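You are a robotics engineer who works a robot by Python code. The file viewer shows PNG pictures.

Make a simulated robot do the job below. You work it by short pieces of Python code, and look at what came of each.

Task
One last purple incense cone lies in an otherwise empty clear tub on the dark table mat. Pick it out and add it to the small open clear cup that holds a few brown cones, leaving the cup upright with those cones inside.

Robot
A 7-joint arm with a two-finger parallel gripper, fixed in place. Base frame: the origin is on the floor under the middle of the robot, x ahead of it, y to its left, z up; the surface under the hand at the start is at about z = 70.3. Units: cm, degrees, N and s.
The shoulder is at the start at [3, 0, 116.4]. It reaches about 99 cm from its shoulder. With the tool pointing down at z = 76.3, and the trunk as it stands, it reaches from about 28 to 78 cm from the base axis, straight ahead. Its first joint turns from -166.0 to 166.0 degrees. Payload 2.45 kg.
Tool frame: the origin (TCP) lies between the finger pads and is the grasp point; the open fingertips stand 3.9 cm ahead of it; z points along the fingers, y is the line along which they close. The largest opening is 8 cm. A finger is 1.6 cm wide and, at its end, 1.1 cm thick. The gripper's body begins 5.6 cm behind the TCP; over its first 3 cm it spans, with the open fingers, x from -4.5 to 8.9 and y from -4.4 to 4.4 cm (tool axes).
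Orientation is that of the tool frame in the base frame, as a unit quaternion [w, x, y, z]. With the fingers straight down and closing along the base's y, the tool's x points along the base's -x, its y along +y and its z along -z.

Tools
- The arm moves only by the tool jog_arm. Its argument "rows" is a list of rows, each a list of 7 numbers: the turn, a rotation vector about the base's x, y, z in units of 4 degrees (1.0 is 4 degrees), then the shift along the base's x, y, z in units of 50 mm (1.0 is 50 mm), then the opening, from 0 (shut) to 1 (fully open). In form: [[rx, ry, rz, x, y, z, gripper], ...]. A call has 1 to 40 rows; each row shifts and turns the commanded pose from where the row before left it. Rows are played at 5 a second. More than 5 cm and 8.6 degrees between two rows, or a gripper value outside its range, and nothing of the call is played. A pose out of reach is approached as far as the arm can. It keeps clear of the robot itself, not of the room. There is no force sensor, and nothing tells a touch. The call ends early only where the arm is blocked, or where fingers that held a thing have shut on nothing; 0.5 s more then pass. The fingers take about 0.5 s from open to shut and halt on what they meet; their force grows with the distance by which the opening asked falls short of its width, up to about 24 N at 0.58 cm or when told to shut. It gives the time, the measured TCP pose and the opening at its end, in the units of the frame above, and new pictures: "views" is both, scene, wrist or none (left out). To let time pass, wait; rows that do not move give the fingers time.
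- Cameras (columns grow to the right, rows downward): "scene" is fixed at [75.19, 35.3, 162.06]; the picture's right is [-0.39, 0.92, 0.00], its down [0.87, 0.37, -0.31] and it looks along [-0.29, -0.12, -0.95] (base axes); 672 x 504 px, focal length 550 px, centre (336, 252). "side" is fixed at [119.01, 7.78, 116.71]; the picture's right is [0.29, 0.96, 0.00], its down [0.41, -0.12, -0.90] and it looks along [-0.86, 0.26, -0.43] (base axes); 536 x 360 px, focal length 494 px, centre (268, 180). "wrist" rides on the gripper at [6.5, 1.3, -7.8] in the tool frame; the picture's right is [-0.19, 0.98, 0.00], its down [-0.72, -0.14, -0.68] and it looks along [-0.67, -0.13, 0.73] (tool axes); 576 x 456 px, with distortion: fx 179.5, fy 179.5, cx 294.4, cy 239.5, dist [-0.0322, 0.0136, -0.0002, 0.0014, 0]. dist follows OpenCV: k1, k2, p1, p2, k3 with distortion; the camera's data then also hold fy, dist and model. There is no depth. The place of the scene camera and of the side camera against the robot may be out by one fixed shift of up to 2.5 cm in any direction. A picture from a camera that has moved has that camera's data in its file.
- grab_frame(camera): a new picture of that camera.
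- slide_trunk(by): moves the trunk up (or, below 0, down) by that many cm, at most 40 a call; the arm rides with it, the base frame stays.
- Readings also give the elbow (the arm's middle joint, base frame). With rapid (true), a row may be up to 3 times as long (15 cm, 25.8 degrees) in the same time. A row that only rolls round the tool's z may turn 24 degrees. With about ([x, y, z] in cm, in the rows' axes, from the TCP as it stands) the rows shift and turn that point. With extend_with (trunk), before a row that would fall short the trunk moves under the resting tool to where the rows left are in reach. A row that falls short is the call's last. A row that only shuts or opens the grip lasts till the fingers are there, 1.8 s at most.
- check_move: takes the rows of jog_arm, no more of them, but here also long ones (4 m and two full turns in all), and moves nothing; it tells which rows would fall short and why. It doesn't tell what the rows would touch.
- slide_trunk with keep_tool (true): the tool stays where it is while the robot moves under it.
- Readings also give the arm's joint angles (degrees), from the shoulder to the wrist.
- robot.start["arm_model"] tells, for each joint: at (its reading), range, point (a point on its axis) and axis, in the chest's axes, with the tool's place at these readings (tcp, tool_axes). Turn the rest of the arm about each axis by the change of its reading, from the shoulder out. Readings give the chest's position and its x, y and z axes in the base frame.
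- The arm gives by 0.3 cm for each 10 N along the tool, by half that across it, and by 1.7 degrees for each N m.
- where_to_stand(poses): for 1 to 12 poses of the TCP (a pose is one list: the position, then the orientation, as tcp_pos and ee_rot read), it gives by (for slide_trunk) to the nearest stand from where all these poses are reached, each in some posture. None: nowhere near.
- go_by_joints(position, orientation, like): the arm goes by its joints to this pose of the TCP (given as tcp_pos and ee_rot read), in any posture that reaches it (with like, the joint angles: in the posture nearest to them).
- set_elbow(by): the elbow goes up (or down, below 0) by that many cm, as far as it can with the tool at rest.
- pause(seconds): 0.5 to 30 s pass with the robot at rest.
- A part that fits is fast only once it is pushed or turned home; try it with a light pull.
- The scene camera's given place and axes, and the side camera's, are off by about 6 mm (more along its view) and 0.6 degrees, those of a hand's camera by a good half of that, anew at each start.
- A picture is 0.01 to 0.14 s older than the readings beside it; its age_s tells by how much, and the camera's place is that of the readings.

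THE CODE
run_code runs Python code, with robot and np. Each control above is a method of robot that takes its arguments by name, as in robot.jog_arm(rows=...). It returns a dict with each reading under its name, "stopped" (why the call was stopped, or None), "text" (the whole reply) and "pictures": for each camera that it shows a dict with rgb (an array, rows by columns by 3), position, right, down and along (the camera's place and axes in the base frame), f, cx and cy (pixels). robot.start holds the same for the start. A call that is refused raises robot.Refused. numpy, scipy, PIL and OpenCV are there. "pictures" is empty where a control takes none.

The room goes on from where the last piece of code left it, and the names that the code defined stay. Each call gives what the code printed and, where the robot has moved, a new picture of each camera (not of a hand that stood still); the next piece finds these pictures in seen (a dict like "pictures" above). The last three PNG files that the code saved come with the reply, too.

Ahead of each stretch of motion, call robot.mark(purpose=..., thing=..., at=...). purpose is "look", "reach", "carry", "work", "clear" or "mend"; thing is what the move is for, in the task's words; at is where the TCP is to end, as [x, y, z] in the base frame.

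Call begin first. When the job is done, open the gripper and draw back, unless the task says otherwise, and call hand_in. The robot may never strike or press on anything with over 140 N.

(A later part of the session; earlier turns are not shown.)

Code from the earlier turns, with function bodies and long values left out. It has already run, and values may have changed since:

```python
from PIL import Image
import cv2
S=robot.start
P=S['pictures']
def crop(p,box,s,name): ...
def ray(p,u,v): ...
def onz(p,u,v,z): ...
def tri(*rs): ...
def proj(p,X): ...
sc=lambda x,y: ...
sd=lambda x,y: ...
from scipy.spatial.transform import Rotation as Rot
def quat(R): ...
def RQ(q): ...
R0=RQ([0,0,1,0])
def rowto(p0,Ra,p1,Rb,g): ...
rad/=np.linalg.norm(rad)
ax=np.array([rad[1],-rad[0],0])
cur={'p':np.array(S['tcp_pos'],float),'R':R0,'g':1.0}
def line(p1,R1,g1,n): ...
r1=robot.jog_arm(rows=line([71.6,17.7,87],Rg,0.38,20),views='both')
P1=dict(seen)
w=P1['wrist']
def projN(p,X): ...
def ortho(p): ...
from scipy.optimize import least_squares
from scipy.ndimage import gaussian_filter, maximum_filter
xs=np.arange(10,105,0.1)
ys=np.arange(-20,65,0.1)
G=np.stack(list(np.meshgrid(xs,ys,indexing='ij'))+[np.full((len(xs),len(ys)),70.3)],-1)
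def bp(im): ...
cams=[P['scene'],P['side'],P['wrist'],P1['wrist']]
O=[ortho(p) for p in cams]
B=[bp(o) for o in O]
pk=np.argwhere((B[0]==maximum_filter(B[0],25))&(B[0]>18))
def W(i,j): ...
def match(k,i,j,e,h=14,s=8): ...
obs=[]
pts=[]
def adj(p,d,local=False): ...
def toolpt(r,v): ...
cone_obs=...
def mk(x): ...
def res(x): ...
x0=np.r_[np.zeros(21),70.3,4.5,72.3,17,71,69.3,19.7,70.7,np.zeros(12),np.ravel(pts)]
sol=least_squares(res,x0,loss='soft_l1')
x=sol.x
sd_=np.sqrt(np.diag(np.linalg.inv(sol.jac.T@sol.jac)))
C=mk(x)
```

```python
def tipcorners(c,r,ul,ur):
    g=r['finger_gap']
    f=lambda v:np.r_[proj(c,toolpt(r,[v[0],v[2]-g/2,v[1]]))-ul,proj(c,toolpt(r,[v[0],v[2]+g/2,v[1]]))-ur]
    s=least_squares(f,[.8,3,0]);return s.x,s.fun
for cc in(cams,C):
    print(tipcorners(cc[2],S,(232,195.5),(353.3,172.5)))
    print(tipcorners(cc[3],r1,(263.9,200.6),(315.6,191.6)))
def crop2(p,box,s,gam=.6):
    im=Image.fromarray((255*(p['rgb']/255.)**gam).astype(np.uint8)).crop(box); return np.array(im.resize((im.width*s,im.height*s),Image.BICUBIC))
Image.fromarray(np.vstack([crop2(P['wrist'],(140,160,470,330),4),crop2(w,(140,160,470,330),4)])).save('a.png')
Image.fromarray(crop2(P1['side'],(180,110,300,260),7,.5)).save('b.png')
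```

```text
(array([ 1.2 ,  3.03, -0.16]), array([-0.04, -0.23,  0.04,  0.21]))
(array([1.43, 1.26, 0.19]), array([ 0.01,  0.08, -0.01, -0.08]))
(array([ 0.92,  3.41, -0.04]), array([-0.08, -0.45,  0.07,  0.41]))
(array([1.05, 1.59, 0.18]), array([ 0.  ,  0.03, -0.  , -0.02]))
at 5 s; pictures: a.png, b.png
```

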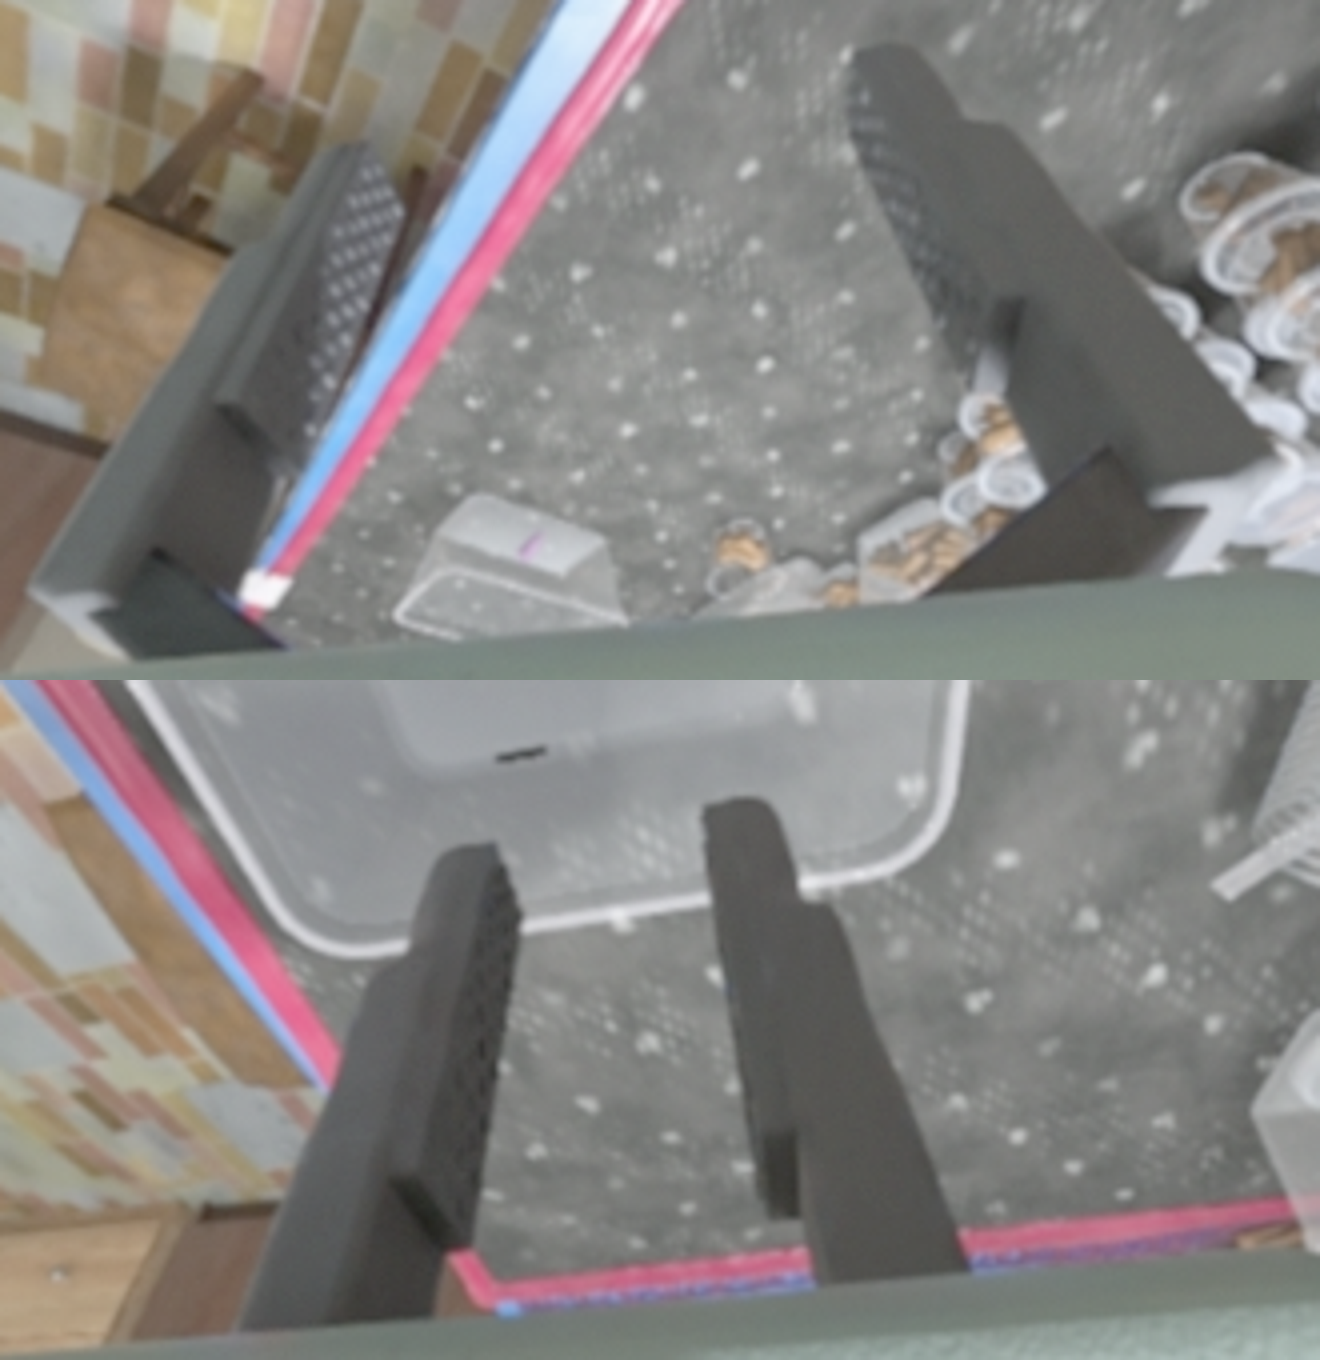

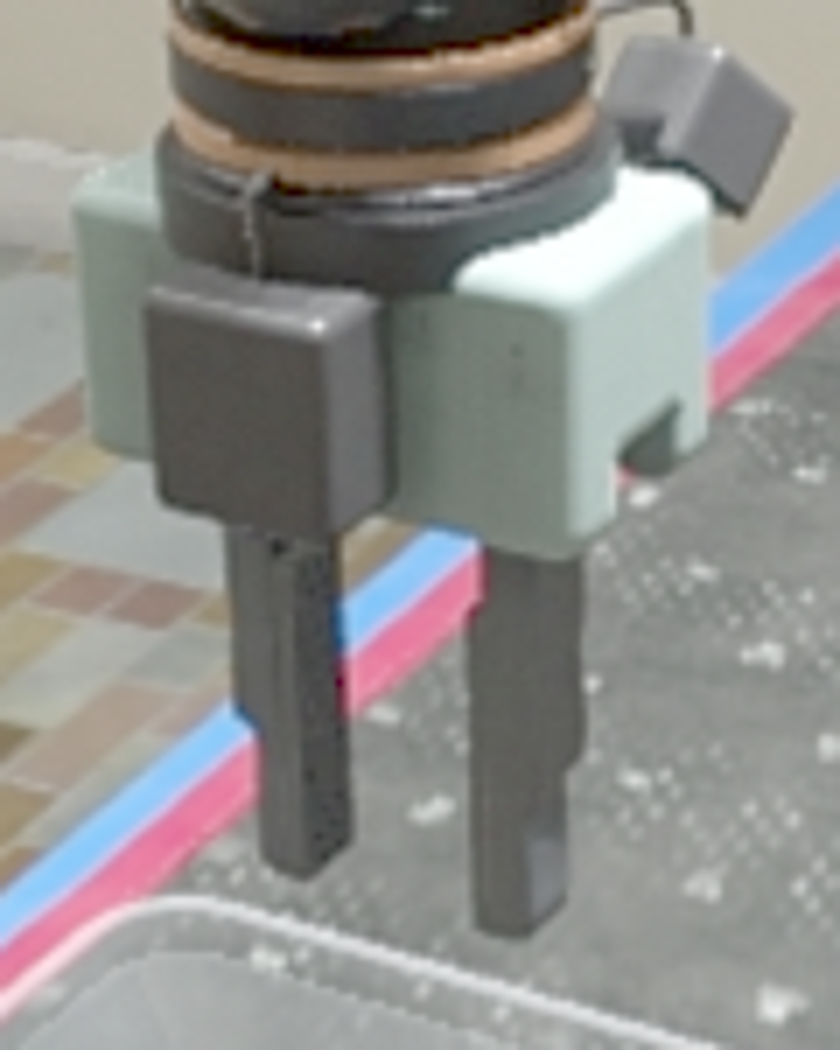

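```python
cb,ct=x[23:26],x[26:29]; a=(ct-cb)[:2];print('len',np.linalg.norm(ct-cb),'dir',np.degrees(np.arctan2(a[1],a[0])));a/=np.linalg.norm(a)
gp=cb[:2]+1.15*a; print('grasp',gp)
ex=np.r_[a,0];ey=np.array([a[1],-a[0],0])
wc=lambda u,v:(140+u/4,40+v/4)
for n,l in[('+x outer',[(300,223),(540,157),(780,97)]),('+x inner',[(300,247),(540,184),(780,128)]),('-x inner',[(370,745),(560,718),(680,700),(850,672)]),('+y inner',[(978,250),(945,550)]),('-y inner',[(110,420),(270,680)])]:
    print(n,[np.array([(onz(C[3],*wc(*q),78.9)-np.r_[gp,0])@e for e in(ex,ey)]) for q in l])
print('base dia',np.linalg.norm(onz(C[3],230+467/8,100+449/8,71.75)-onz(C[3],230+556/8,100+425/8,71.75)))
# body corners seen by the side camera, in the tool frame
Rt=RQ(r1['ee_rot'])
for q in[(160,505),(328,542),(575,562),(708,440),(92,445)]:
    print(Rt.inv().apply(onz(C[1],180+q[0]/7,110+q[1]/7,r1['tcp_pos'][2]+5.6)-r1['tcp_pos']))
for z in(6.5,7,7.5):print('cam corner',Rt.inv().apply(onz(C[1],180+740/7,110+215/7,r1['tcp_pos'][2]+z)-r1['tcp_pos']))
```

```text
len 3.8906012512804025 dir 138.00136207273079
grasp [71.56 17.75]
+x outer [array([ 6.03, -3.79]), array([5.85, 0.47]), array([5.63, 4.34])]
+x inner [array([ 5.74, -3.96]), array([5.53, 0.37]), array([5.27, 4.31])]
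-x inner [array([-4.74, -7.87]), array([-5.11, -2.46]), array([-5.29,  0.76]), array([-5.46,  5.13])]
+y inner [array([2.88, 7.53]), array([-2.66,  7.3 ])]
-y inner [array([ 4.17, -9.15]), array([-2.15, -9.41])]
base dia 1.3841529613160863
[-2.81 -2.45 -5.61]
[-2.71  0.51 -5.61]
[-1.6   4.11 -5.6 ]
[ 3.18  3.94 -5.59]
[-1.49 -4.66 -5.61]
cam corner [10.28  1.06 -6.47]
cam corner [ 9.11  1.63 -6.97]
cam corner [ 7.93  2.19 -7.48]
at 5 s; pictures: none, as the robot has not moved
```

```python
Rg=Rot.from_euler('z',-43,degrees=True)*R0
off=cur['p']-np.array(r1['tcp_pos'])
robot.mark(purpose='reach',thing='purple incense cone',at=[71.58,17.72,73.9])
r2=robot.jog_arm(rows=line(np.array([71.58,17.72,73.9])+off*.7,Rg,0.28,9),views='both')
print(r2['text'])
P2=dict(r2['pictures']);P2['side']=robot.grab_frame(camera='side')['pictures']['side']
Image.fromarray(crop2(P2['wrist'],(230,130,360,260),8,.8)).save('a.png')
Image.fromarray(crop2(P2['side'],(190,220,320,350),8,.7)).save('b.png')
```

```text
time_s: 7.5
tcp_pos: [71.48, 17.83, 73.94]
ee_rot: [-0.002, 0.365, 0.931, 0.001]
finger_gap: 2.28
joint angles: [-15.3, 83.6, -1.9, 49.6, 3.0, 47.0, 56.0]
elbow: [42.48, 10.68, 117.05]
joints allow a turn about the tool's z of: [130.0, -250.0]
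trunk travel left (down, up): [-19.3, 34.7]
chest position: [0.06, 0.01, 116.55]
chest axes: [[1.0, 0.0001, -0.0004], [-0.0001, 1.0, -0.0001], [0.0004, 0.0001, 1.0]]
at 7 s; pictures: scene, wrist, side, a.png, b.png
```

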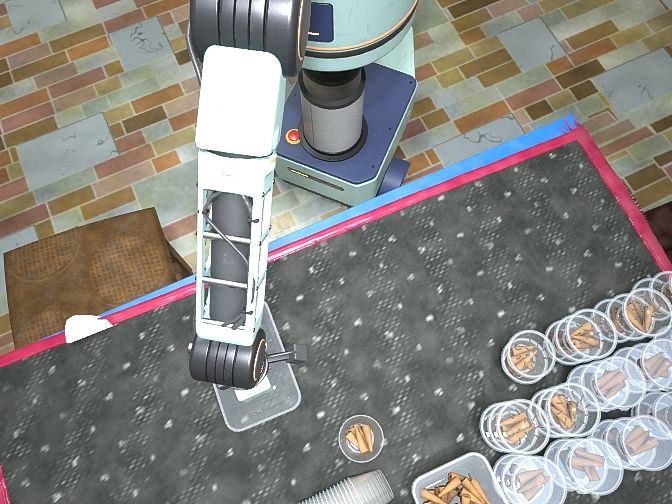

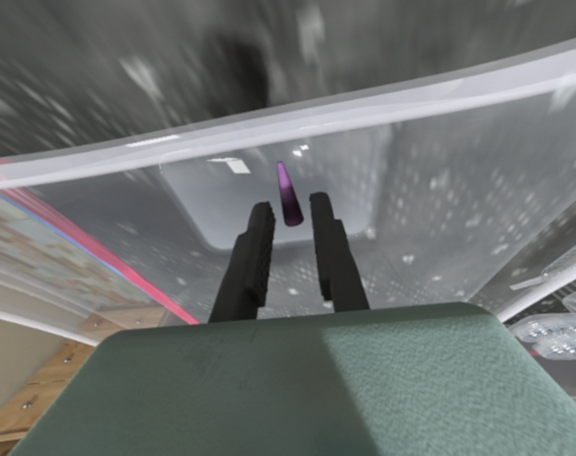

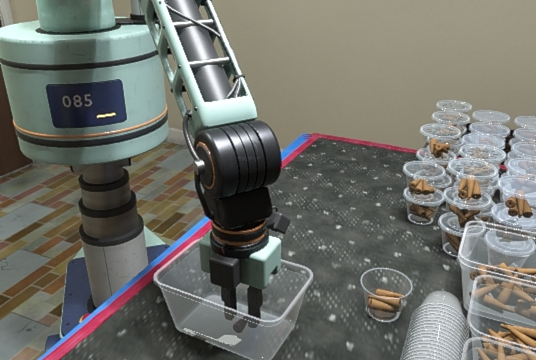

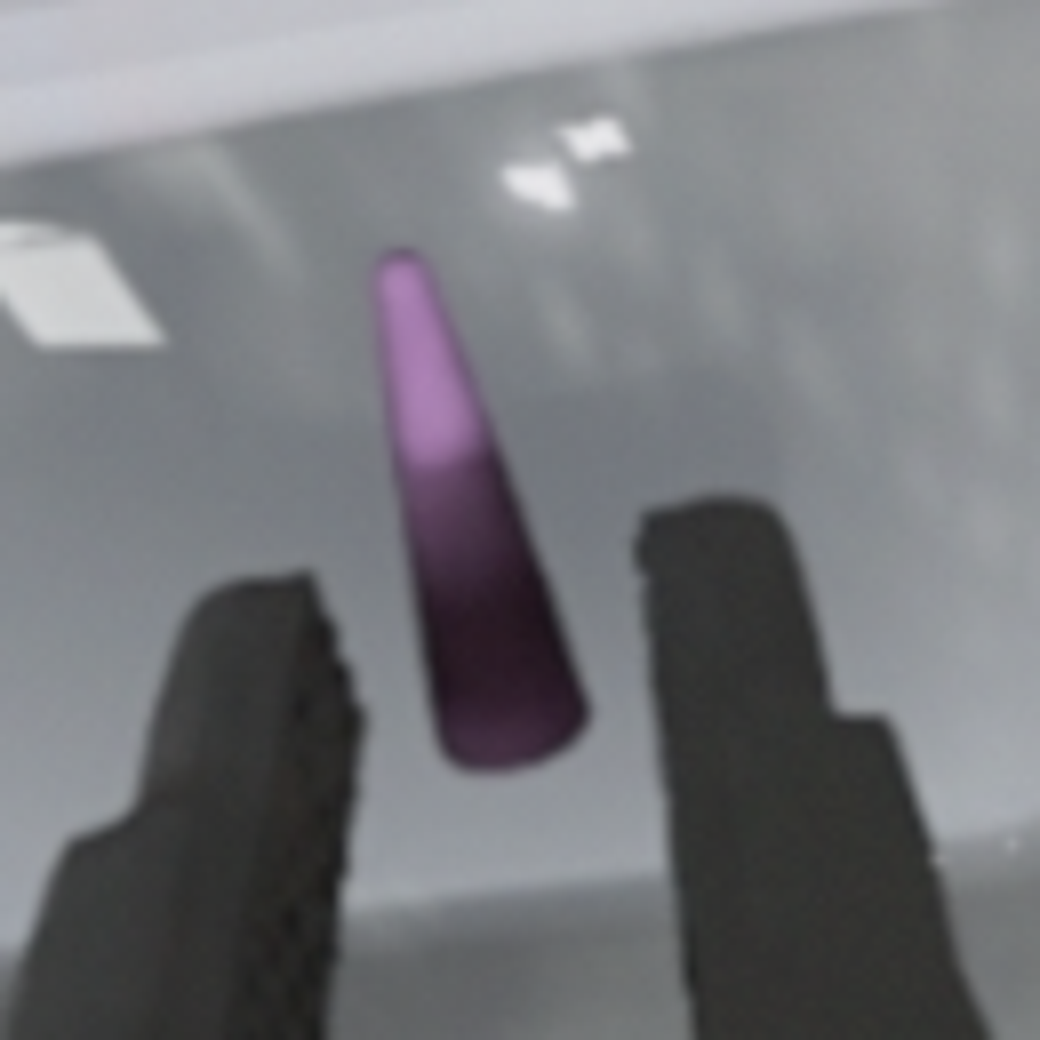

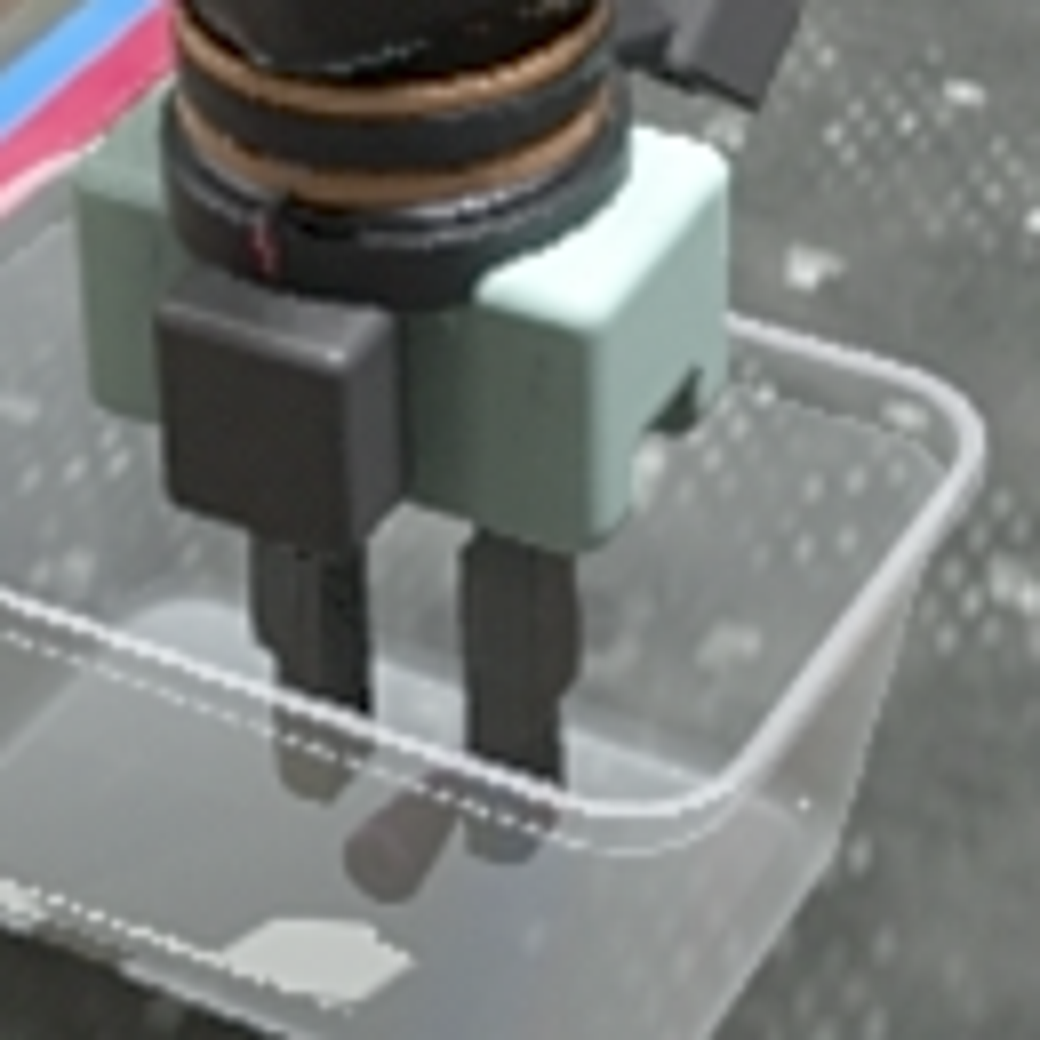

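```python
w2=adj(P2['wrist'],x[12:18],True); w1=adj(P1['wrist'],x[12:18],True)
u2=lambda a,b:(230+a/8,130+b/8); u1=lambda a,b:(230+a/8,100+b/8)
R2=RQ(r2['ee_rot']);T=lambda X:R2.inv().apply(X-r2['tcp_pos'])
for n,a,b,c in[('base',(511,438),(516,727),(391,432)),('tip',(445,135),(399,259),(444,371))]:
    X,e=tri(ray(w1,*u1(*a)),ray(w2,*u2(*b)));print(n,X,T(X),e)
    X,e=tri(ray(C[1],*sd(*c)),ray(w2,*u2(*b)));print(n,X,T(X),e)
print(tipcorners(w2,r2,u2(311,571),u2(640,515)))
print('far corner left',proj(w2,toolpt(r2,[-.7,-1.14+.18,1.4])),u2(364,712))
for s in(-1,1):
  for z in(1.5,1.85):
    print(s,z,[(proj(C[1],toolpt(r2,[xx,s*(1.14+yy),z]))-[190,220])*8 for xx,yy in[(-.8,0),(-.8,1.1),(.8,0),(.8,1.1)]])
for z in(71.4,71.75,72.1):
  print('base dia',z,np.linalg.norm(onz(w2,*u2(440,743),z)-onz(w2,*u2(592,712),z)),np.linalg.norm(onz(w1,*u1(467,449),z)-onz(w1,*u1(556,425),z)))
```

```text
base [72.43 16.99 71.6 ] [-1.28  0.03  2.34] [0.03253992542834263, 0.03253992542831358]
base [72.36 17.02 71.7 ] [-1.21  0.    2.24] [0.011436831965695256, 0.011436831965704311]
tip [69.49 19.72 71.73] [2.73 0.03 2.22] [0.04626513875608344, 0.04626513875609612]
tip [69.52 19.51 71.2 ] [ 2.57 -0.1   2.75] [0.00828000585030305, 0.00828000585029571]
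(array([1.16, 1.19, 0.17]), array([ 0.02,  0.09, -0.02, -0.09]))
far corner left [277.8  225.08] (275.5, 219.0)
-1 1.5 [array([331.04, 790.53]), array([271.28, 770.23]), array([379.81, 729.47]), array([320.93, 709.98])]
-1 1.85 [array([331.85, 807.6 ]), array([272.23, 787.24]), array([380.49, 746.35]), array([321.74, 726.8 ])]
1 1.5 [array([457.55, 833.5 ]), array([519.91, 854.68]), array([504.44, 770.69]), array([565.83, 791.01])]
1 1.85 [array([458.07, 850.72]), array([520.28, 871.97]), array([504.83, 787.71]), array([566.08, 808.09])]
base dia 71.4 1.360194792978838 1.4039976892109687
base dia 71.75 1.3126812523727216 1.3826782149623689
base dia 72.1 1.265167711766596 1.3613587407137784
at 7 s; pictures: none, as the robot has not moved
```

```python
def step(d,g):
    d=np.array(d,float);cur['p']=cur['p']+d;cur['g']=g
    return [0,0,0]+[float(v) for v in d/5]+[g]
sh=R2.apply([-.15,-.04,0]);sh[2]=0
robot.mark(purpose='reach',thing='purple incense cone',at=[71.56,17.7,72.55])
rows=[step(sh+[0,0,-.55],.23),step([0,0,-.45],.23),step([0,0,-.22],.09),step([0,0,-.15],.09),step([0,0,0],.09)]
r3=robot.jog_arm(rows=rows,views='wrist');print(r3['text'])
P3=dict(r3['pictures']);P3['side']=robot.grab_frame(camera='side')['pictures']['side']
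Image.fromarray(crop2(P3['wrist'],(230,130,360,260),8,.7)).save('a.png')
Image.fromarray(crop2(P3['side'],(190,220,320,350),8,.7)).save('b.png')
Image.fromarray(np.hstack([crop2(P['scene'],(330,407,394,471),10,.9),crop2(P['side'],(354,262,418,326),10,.8)])).save('c.png')
```

```text
time_s: 9.1
tcp_pos: [71.56, 17.63, 72.94]
ee_rot: [-0.002, 0.366, 0.93, 0.0]
finger_gap: 1.21
joint angles: [-15.2, 85.3, -2.1, 47.4, 2.9, 47.5, 56.1]
elbow: [42.46, 10.68, 115.9]
joints allow a turn about the tool's z of: [130.0, -250.0]
trunk travel left (down, up): [-19.3, 34.7]
chest position: [0.04, 0.02, 116.42]
chest axes: [[1.0, 0.0001, 0.0004], [-0.0001, 1.0, 0.0001], [-0.0004, -0.0001, 1.0]]
at 9 s; pictures: scene, wrist, side, a.png, b.png, c.png
```

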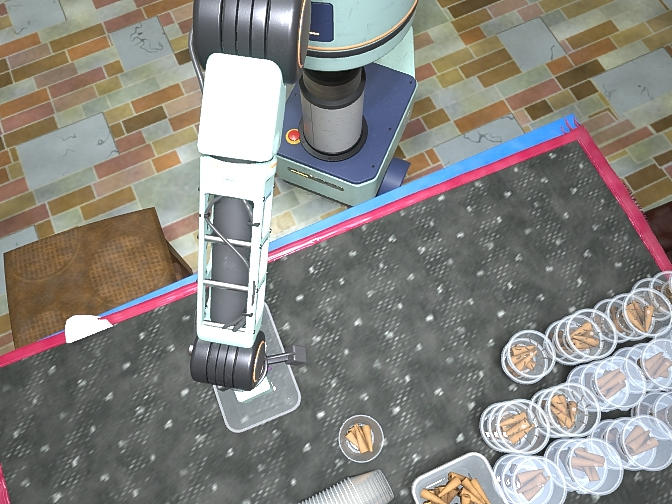

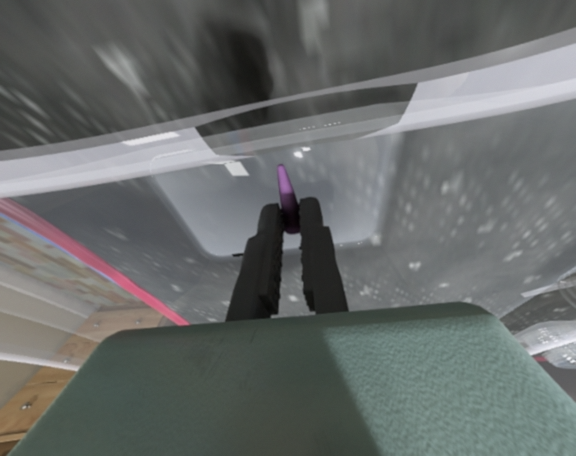

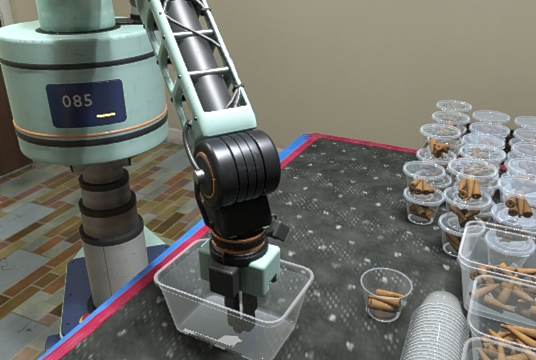

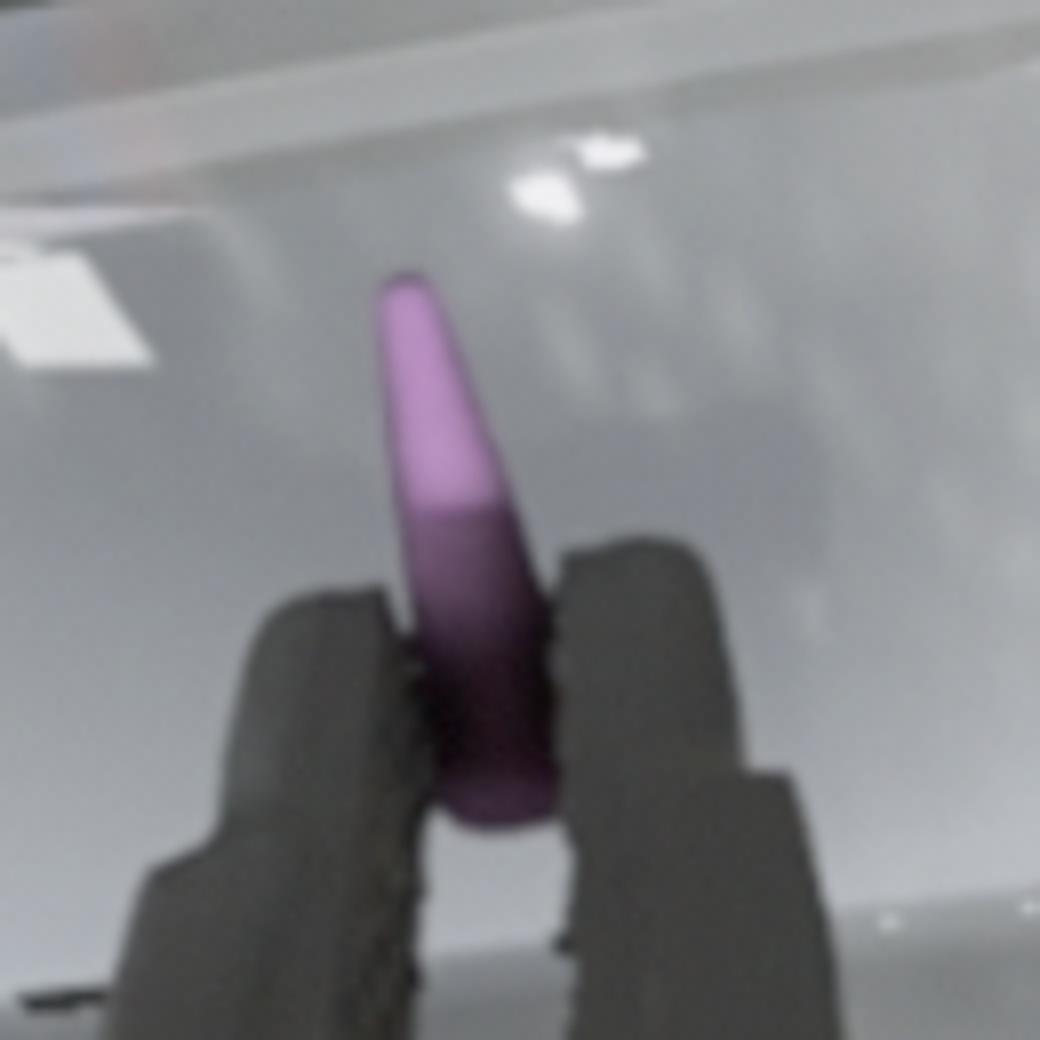

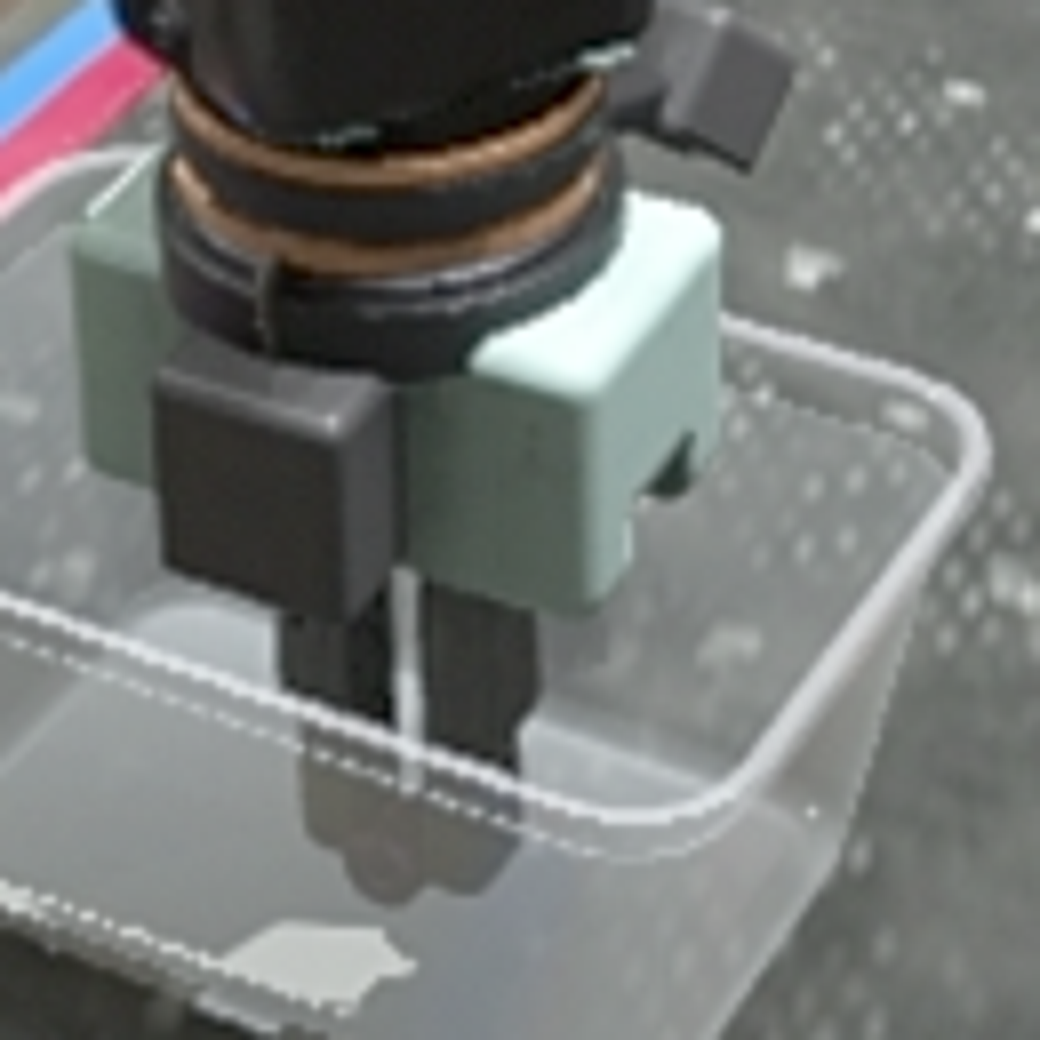

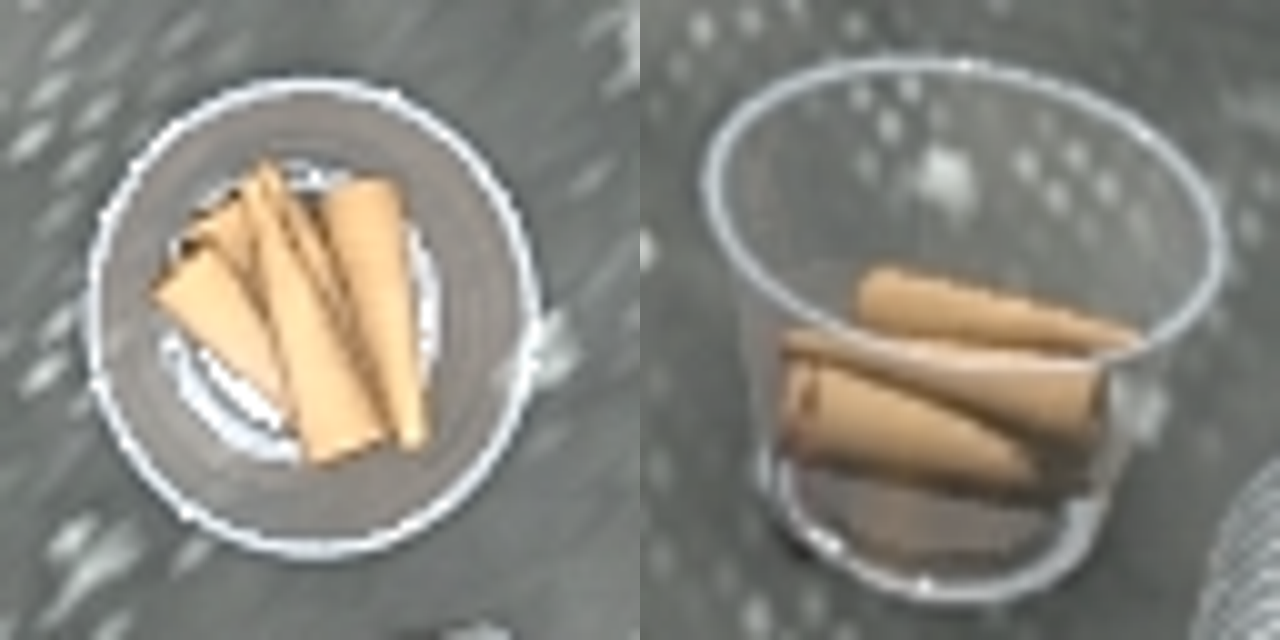

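```python
s3=lambda a,b:(330+a/10,407+b/10); d3=lambda a,b:(354+(a-640)/10,262+b/10)
for n,a,b in[('topbase',(345,452),(1100,402)),('toptip',(252,185),(785,342)),('farbase',(362,185),(868,300)),('fartip',(412,448),(1140,340)),('nearbase',(182,272),(800,405))]:
    print(n,*tri(ray(C[0],*s3(*a)),ray(C[1],*d3(*b))))
rs=[(0,s3(*q)) for q in[(95,310),(315,87),(533,320),(315,552),(160,155),(470,158),(470,483),(160,483)]]+[(1,d3(*q)) for q in[(712,180),(920,63),(1218,250),(1010,362),(800,313),(1140,128),(1160,333),(770,97)]]
def f(v): return [np.linalg.norm(onz(C[k],*u,v[2])[:2]-v[:2])-v[3] for k,u in rs]
s=least_squares(f,[74,36.7,75.5,3.5]);print('cup',s.x,s.fun);cup=s.x
Rc=Rot.from_rotvec(ax*11,degrees=True)*Rg
hold=np.array([0.45,0,1.45])
hover=np.r_[cup[:2],77.6]-Rc.apply(hold); low=np.r_[cup[:2],74.0]-Rc.apply(hold)
print(hover,low)
from scipy.interpolate import BSpline
def curve(ctrl,R1,g1,n,t0=0.,t1=1.,commit=True):
    p0,Ra,g0=cur['p'],cur['R'],cur['g'];c=np.array([p0]+list(ctrl),float);k=min(3,len(c)-1)
    sp=BSpline(np.r_[[0]*k,np.linspace(0,1,len(c)-k+1),[1]*k],c,k);uu=np.linspace(0,1,500);Q=sp(uu)
    L=np.r_[0,np.cumsum(np.linalg.norm(np.diff(Q,axis=0),axis=1))];t=np.linspace(0,1,n+1);s=3*t**2-2*t**3
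    Q=sp(np.interp(s*L[-1],L,uu));a=np.clip((s-t0)/(t1-t0),0,1);rv=(R1*Ra.inv()).as_rotvec(degrees=True)
    rows=[[float(v) for v in list(rv*(a[i+1]-a[i])/4)+list((Q[i+1]-Q[i])/5)+[g0+(g1-g0)*a[i+1]]] for i in range(n)]
    if commit: cur.update(p=c[-1],R=R1,g=g1)
    return rows,Q
p=cur['p'];print(p)
ctrl=[[p[0],p[1],79],[p[0],p[1],83.5],[p[0]+.3,p[1]+3,85],[hover[0]-.4,hover[1]-4,84.5],[hover[0],hover[1],82.5],hover]
rows,Q=curve(ctrl,Rc,.09,18,.27,.8,commit=False);print(Q)
print(robot.check_move(rows=rows+[[0,0,0,0,0,-4/5,.09]])['text'])
```

```text
topbase [75.59 38.01 73.25] [0.0348534136774485, 0.03485341367745035]
toptip [72.54 35.21 72.54] [0.05791751983237448, 0.0579175198323533]
farbase [71.89 36.79 72.39] [0.028726953275510756, 0.028726953275514836]
fartip [75.13 38.86 73.7 ] [0.0028557933235731875, 0.0028557933235633]
nearbase [74.1  34.66 72.82] [0.11618576733115184, 0.11618576733114817]
cup [73.98 36.72 75.49  3.22] [-0.02 -0.01  0.02  0.04 -0.06  0.01  0.02  0.02  0.03 -0.02 -0.01 -0.1
  0.11 -0.   -0.03 -0.01]
[74.06 36.28 79.05] [74.06 36.28 75.45]
[71.55 17.67 72.61]
[[71.55 17.67 72.61]
 [71.55 17.67 72.89]
 [71.55 17.67 73.71]
 [71.55 17.67 74.99]
 [71.55 17.67 76.66]
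 [71.55 17.7  78.66]
 [71.57 17.82 80.93]
 [71.63 18.49 83.28]
 [71.9  20.68 84.5 ]
 [72.28 23.31 84.72]
 [72.67 25.94 84.69]
 [73.06 28.51 84.5 ]
 [73.4  30.92 84.16]
 [73.69 33.11 83.63]
 [73.91 34.86 82.69]
 [74.02 35.86 81.37]
 [74.06 36.21 80.15]
 [74.06 36.28 79.34]
 [74.06 36.28 79.05]]
would fall short: row 19 (row 19: the arm is stretched; short by 1.1 cm and 0.0 degrees; the last pose is in reach with the trunk moved by -5.0 cm; with extend_with the robot looks for a place from which the rows are in reach)
at 9 s; pictures: scene, wrist, side
```

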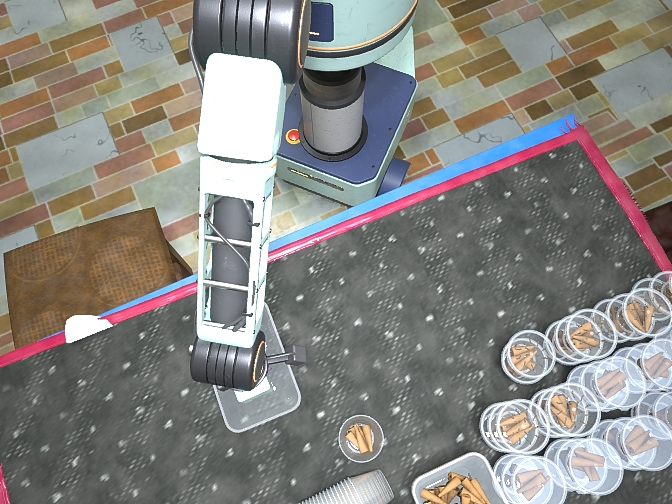

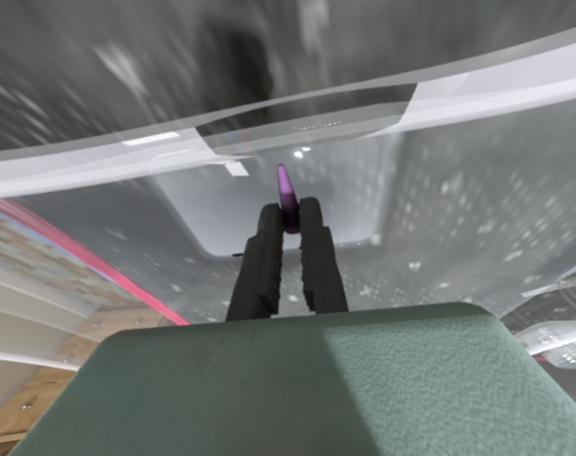

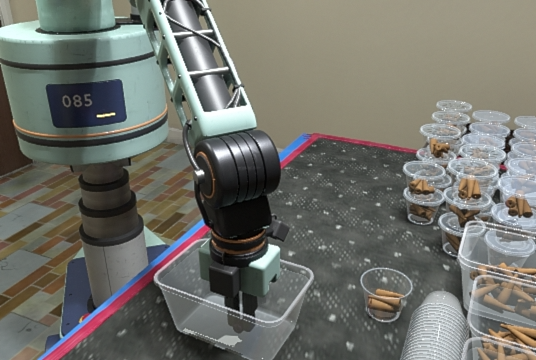

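```python
Rc=Rot.from_rotvec(ax*16,degrees=True)*Rg
hold=np.array([0.5,0,1.45])
low=np.r_[cup[:2],74.25]+0.25*rad-Rc.apply(hold)
hover=low+np.array([0,0,3.2])-0.3*rad
ctrl=[[p[0],p[1],79],[p[0],p[1],83.5],[p[0]+.3,p[1]+3,85],[hover[0]-.6,hover[1]-4,84.5],[hover[0]-.3,hover[1]-.15,82.3],hover]
rows,Q=curve(ctrl,Rc,.09,18,.3,.85,commit=False)
ck=robot.check_move(rows=rows+[[0,0,0]+[float(v) for v in (low+.15*rad-[0,0,.3]-hover)/5]+[.09]])['text'];print(ck,hover,low)
if ck.startswith('every row'):
    robot.mark(purpose='carry',thing='purple incense cone',at=[float(v) for v in hover])
    rows,Q=curve(ctrl,Rc,.09,18,.3,.85)
    r4=robot.jog_arm(rows=rows,views='both');print(r4['text'])
    P4=dict(r4['pictures']);P4['side']=robot.grab_frame(camera='side')['pictures']['side']
    Image.fromarray(crop2(P4['wrist'],(200,100,380,280),6,.8)).save('a.png')
    Image.fromarray(crop2(P4['side'],(330,210,450,330),8,.7)).save('b.png')
```

```text
every row is in reach [73.94 36.17 78.89] [74.21 36.31 75.69]
time_s: 13.1
tcp_pos: [73.97, 36.07, 78.98]
ee_rot: [0.092, 0.363, 0.922, 0.103]
finger_gap: 1.21
joint angles: [-28.1, 84.8, -3.7, 39.2, 5.1, 40.1, 67.9]
elbow: [39.23, 18.89, 116.29]
joints allow a turn about the tool's z of: [120.0, -260.0]
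trunk travel left (down, up): [-19.3, 34.7]
chest position: [0.06, -0.08, 116.54]
chest axes: [[1.0, 0.0001, -0.0003], [-0.0001, 1.0, -0.0001], [0.0003, 0.0001, 1.0]]
at 13 s; pictures: scene, wrist, side, a.png, b.png
```

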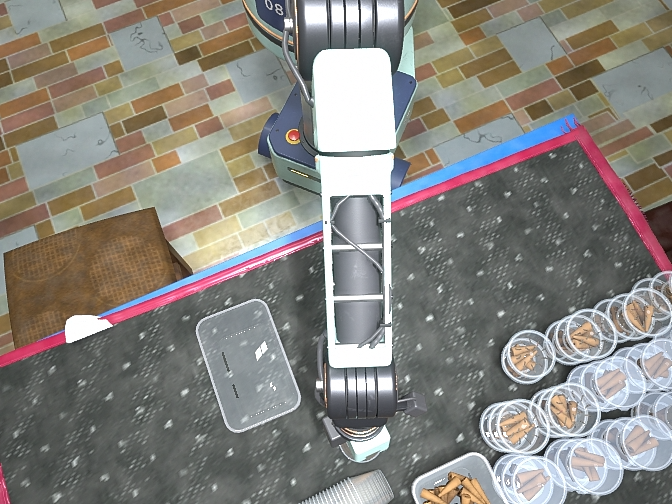

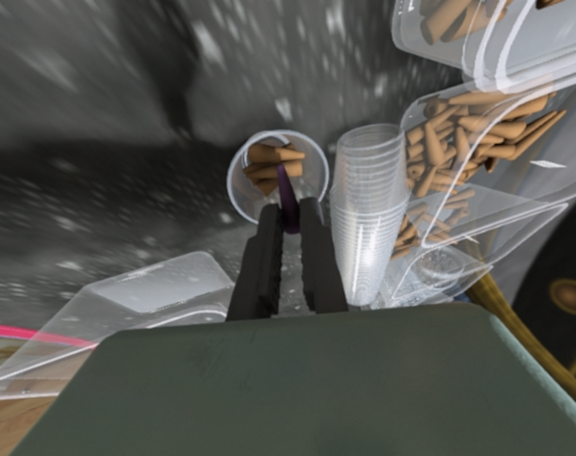

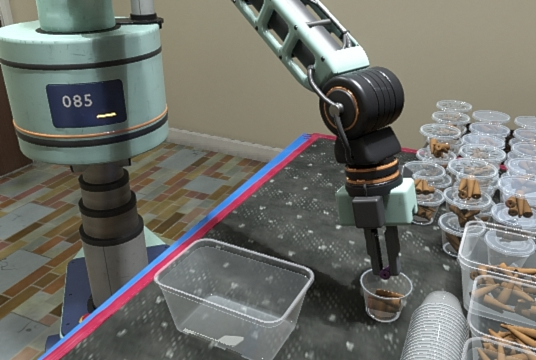

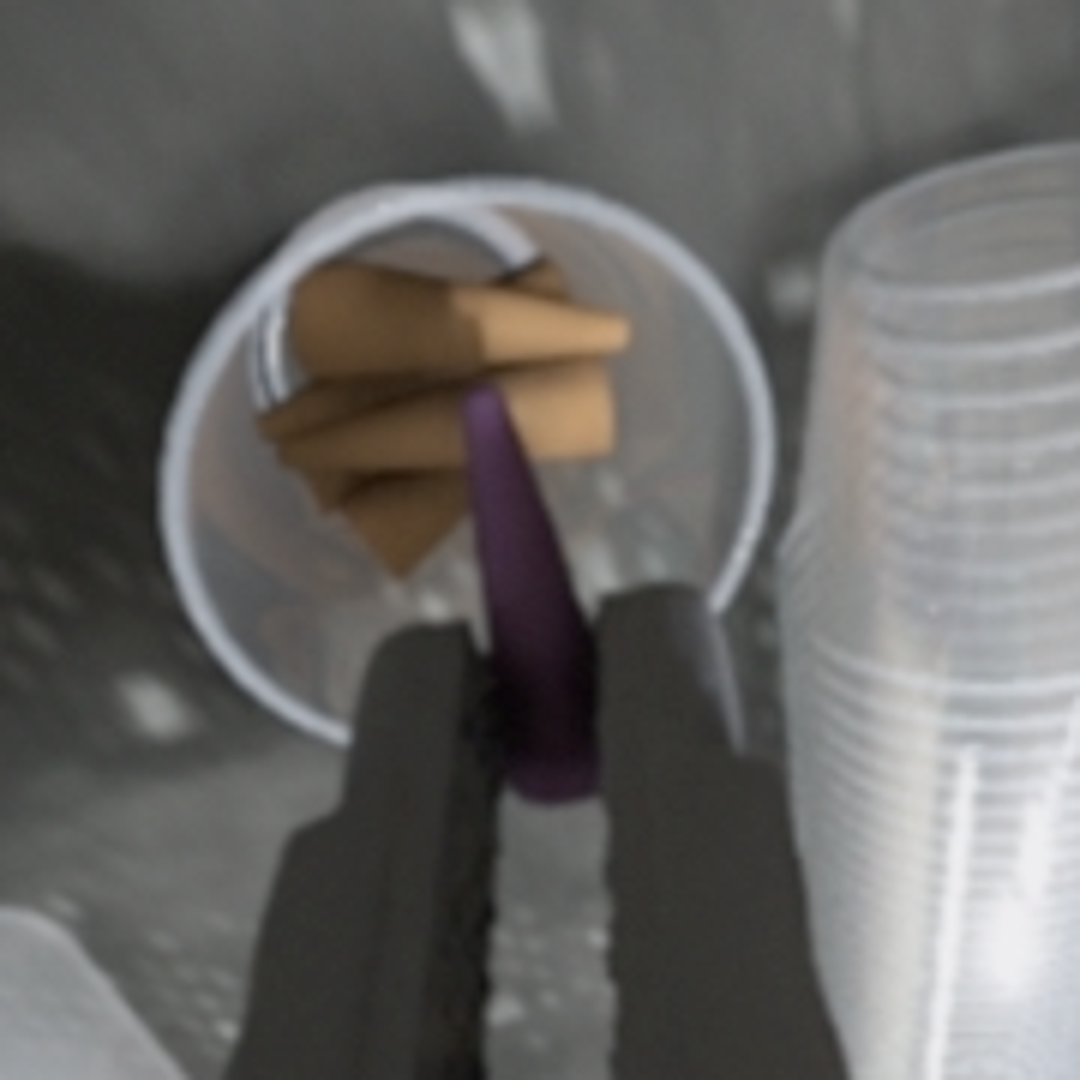

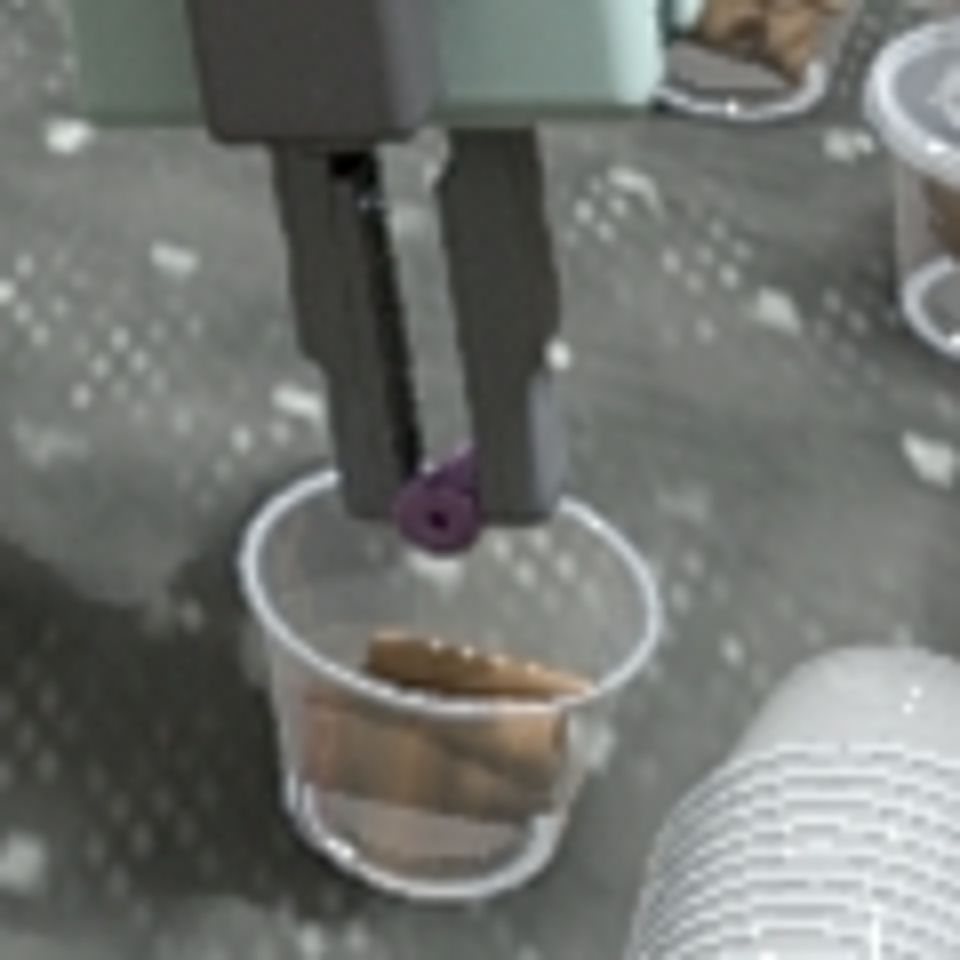

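```python
w4=adj(P4['wrist'],x[12:18],True);u4=lambda a,b:(200+a/6,100+b/6);d4=lambda a,b:(330+a/8,210+b/8)
rim=[(175,490),(215,360),(330,243),(500,190),(650,232),(740,340),(765,460),(735,580),(205,620),(310,722)]
s=least_squares(lambda v:[np.linalg.norm(onz(w4,*u4(*q),v[2])[:2]-v[:2])-cup[3] for q in rim],cup[:3]);print(s.x,s.fun,cup)
R4=RQ(r4['ee_rot'])
for n,a,b in[('base',(558,765),(437,517)),('tip',(481,391),(468,452))]:
    X,e=tri(ray(w4,*u4(*a)),ray(C[1],*d4(*b)));print(n,X,X-cup[:3],R4.inv().apply(X-r4['tcp_pos']),e)
print(tri(ray(w4,*u4(630,332)),ray(C[0],*s3(412,448)),ray(C[1],*d3(1140,340))))
print(tri(ray(w4,*u4(610,408)),ray(C[0],*s3(345,452)),ray(C[1],*d3(1100,402))))
```

```text
[74.01 36.69 75.45] [ 0.01 -0.02 -0.02  0.02  0.03 -0.03 -0.02  0.02  0.01 -0.  ] [73.98 36.72 75.49  3.22]
base [75.03 35.58 77.78] [ 1.04 -1.14  2.29] [-0.99  0.02  1.35] [0.039272201778078435, 0.03927220177809863]
tip [72.47 37.98 76.74] [-1.51  1.26  1.25] [ 2.61 -0.18  2.03] [0.22014293879053193, 0.22014293879053423]
(array([75.09, 38.89, 73.63]), [0.037039311206100586, 0.04684334124424501, 0.022895660333256018])
(array([75.59, 38.01, 73.26]), [0.005146195464159275, 0.03483344041471625, 0.03559469837474947])
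at 13 s; pictures: none, as the robot has not moved
```

```python
tgt=cur['p']+0.27*rad+np.array([0,0,-3.12])
robot.mark(purpose='carry',thing='purple incense cone',at=[float(v) for v in tgt])
r5=robot.jog_arm(rows=line(tgt,Rc,.09,5));print(r5['text'])
if r5['stopped'] is None and r5['tcp_pos'][2]<76.3:
    robot.mark(purpose='clear',thing='purple incense cone',at=[float(v) for v in tgt])
    r6=robot.jog_arm(rows=[step([0,0,0],.225)],views='wrist');print(r6['text'])
    P6=dict(r6['pictures']);P6['side']=robot.grab_frame(camera='side')['pictures']['side']
    Image.fromarray(crop2(P6['wrist'],(200,120,380,300),6,.7)).save('a.png')
    Image.fromarray(crop2(P6['side'],(330,210,450,330),8,.7)).save('b.png')
```

```text
time_s: 14.7
tcp_pos: [74.31, 36.36, 75.67]
ee_rot: [0.092, 0.364, 0.921, 0.103]
finger_gap: 1.21
joint angles: [-28.0, 91.2, -4.0, 30.7, 5.1, 42.2, 68.4]
elbow: [38.97, 18.75, 111.72]
joints allow a turn about the tool's z of: [110.0, -250.0]
trunk travel left (down, up): [-19.3, 34.7]
chest position: [0.07, -0.08, 116.54]
chest axes: [[1.0, 0.0001, -0.0004], [-0.0001, 1.0, -0.0002], [0.0004, 0.0002, 1.0]]
time_s: 15.4
tcp_pos: [74.34, 36.37, 75.7]
ee_rot: [0.092, 0.364, 0.921, 0.103]
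finger_gap: 1.79
joint angles: [-28.0, 91.3, -4.0, 30.5, 5.1, 42.4, 68.4]
elbow: [38.83, 19.0, 111.62]
joints allow a turn about the tool's z of: [110.0, -250.0]
trunk travel left (down, up): [-19.3, 34.7]
chest position: [0.06, -0.08, 116.54]
chest axes: [[1.0, 0.0001, -0.0004], [-0.0001, 1.0, -0.0001], [0.0004, 0.0001, 1.0]]
at 15 s; pictures: scene, wrist, side, a.png, b.png
```

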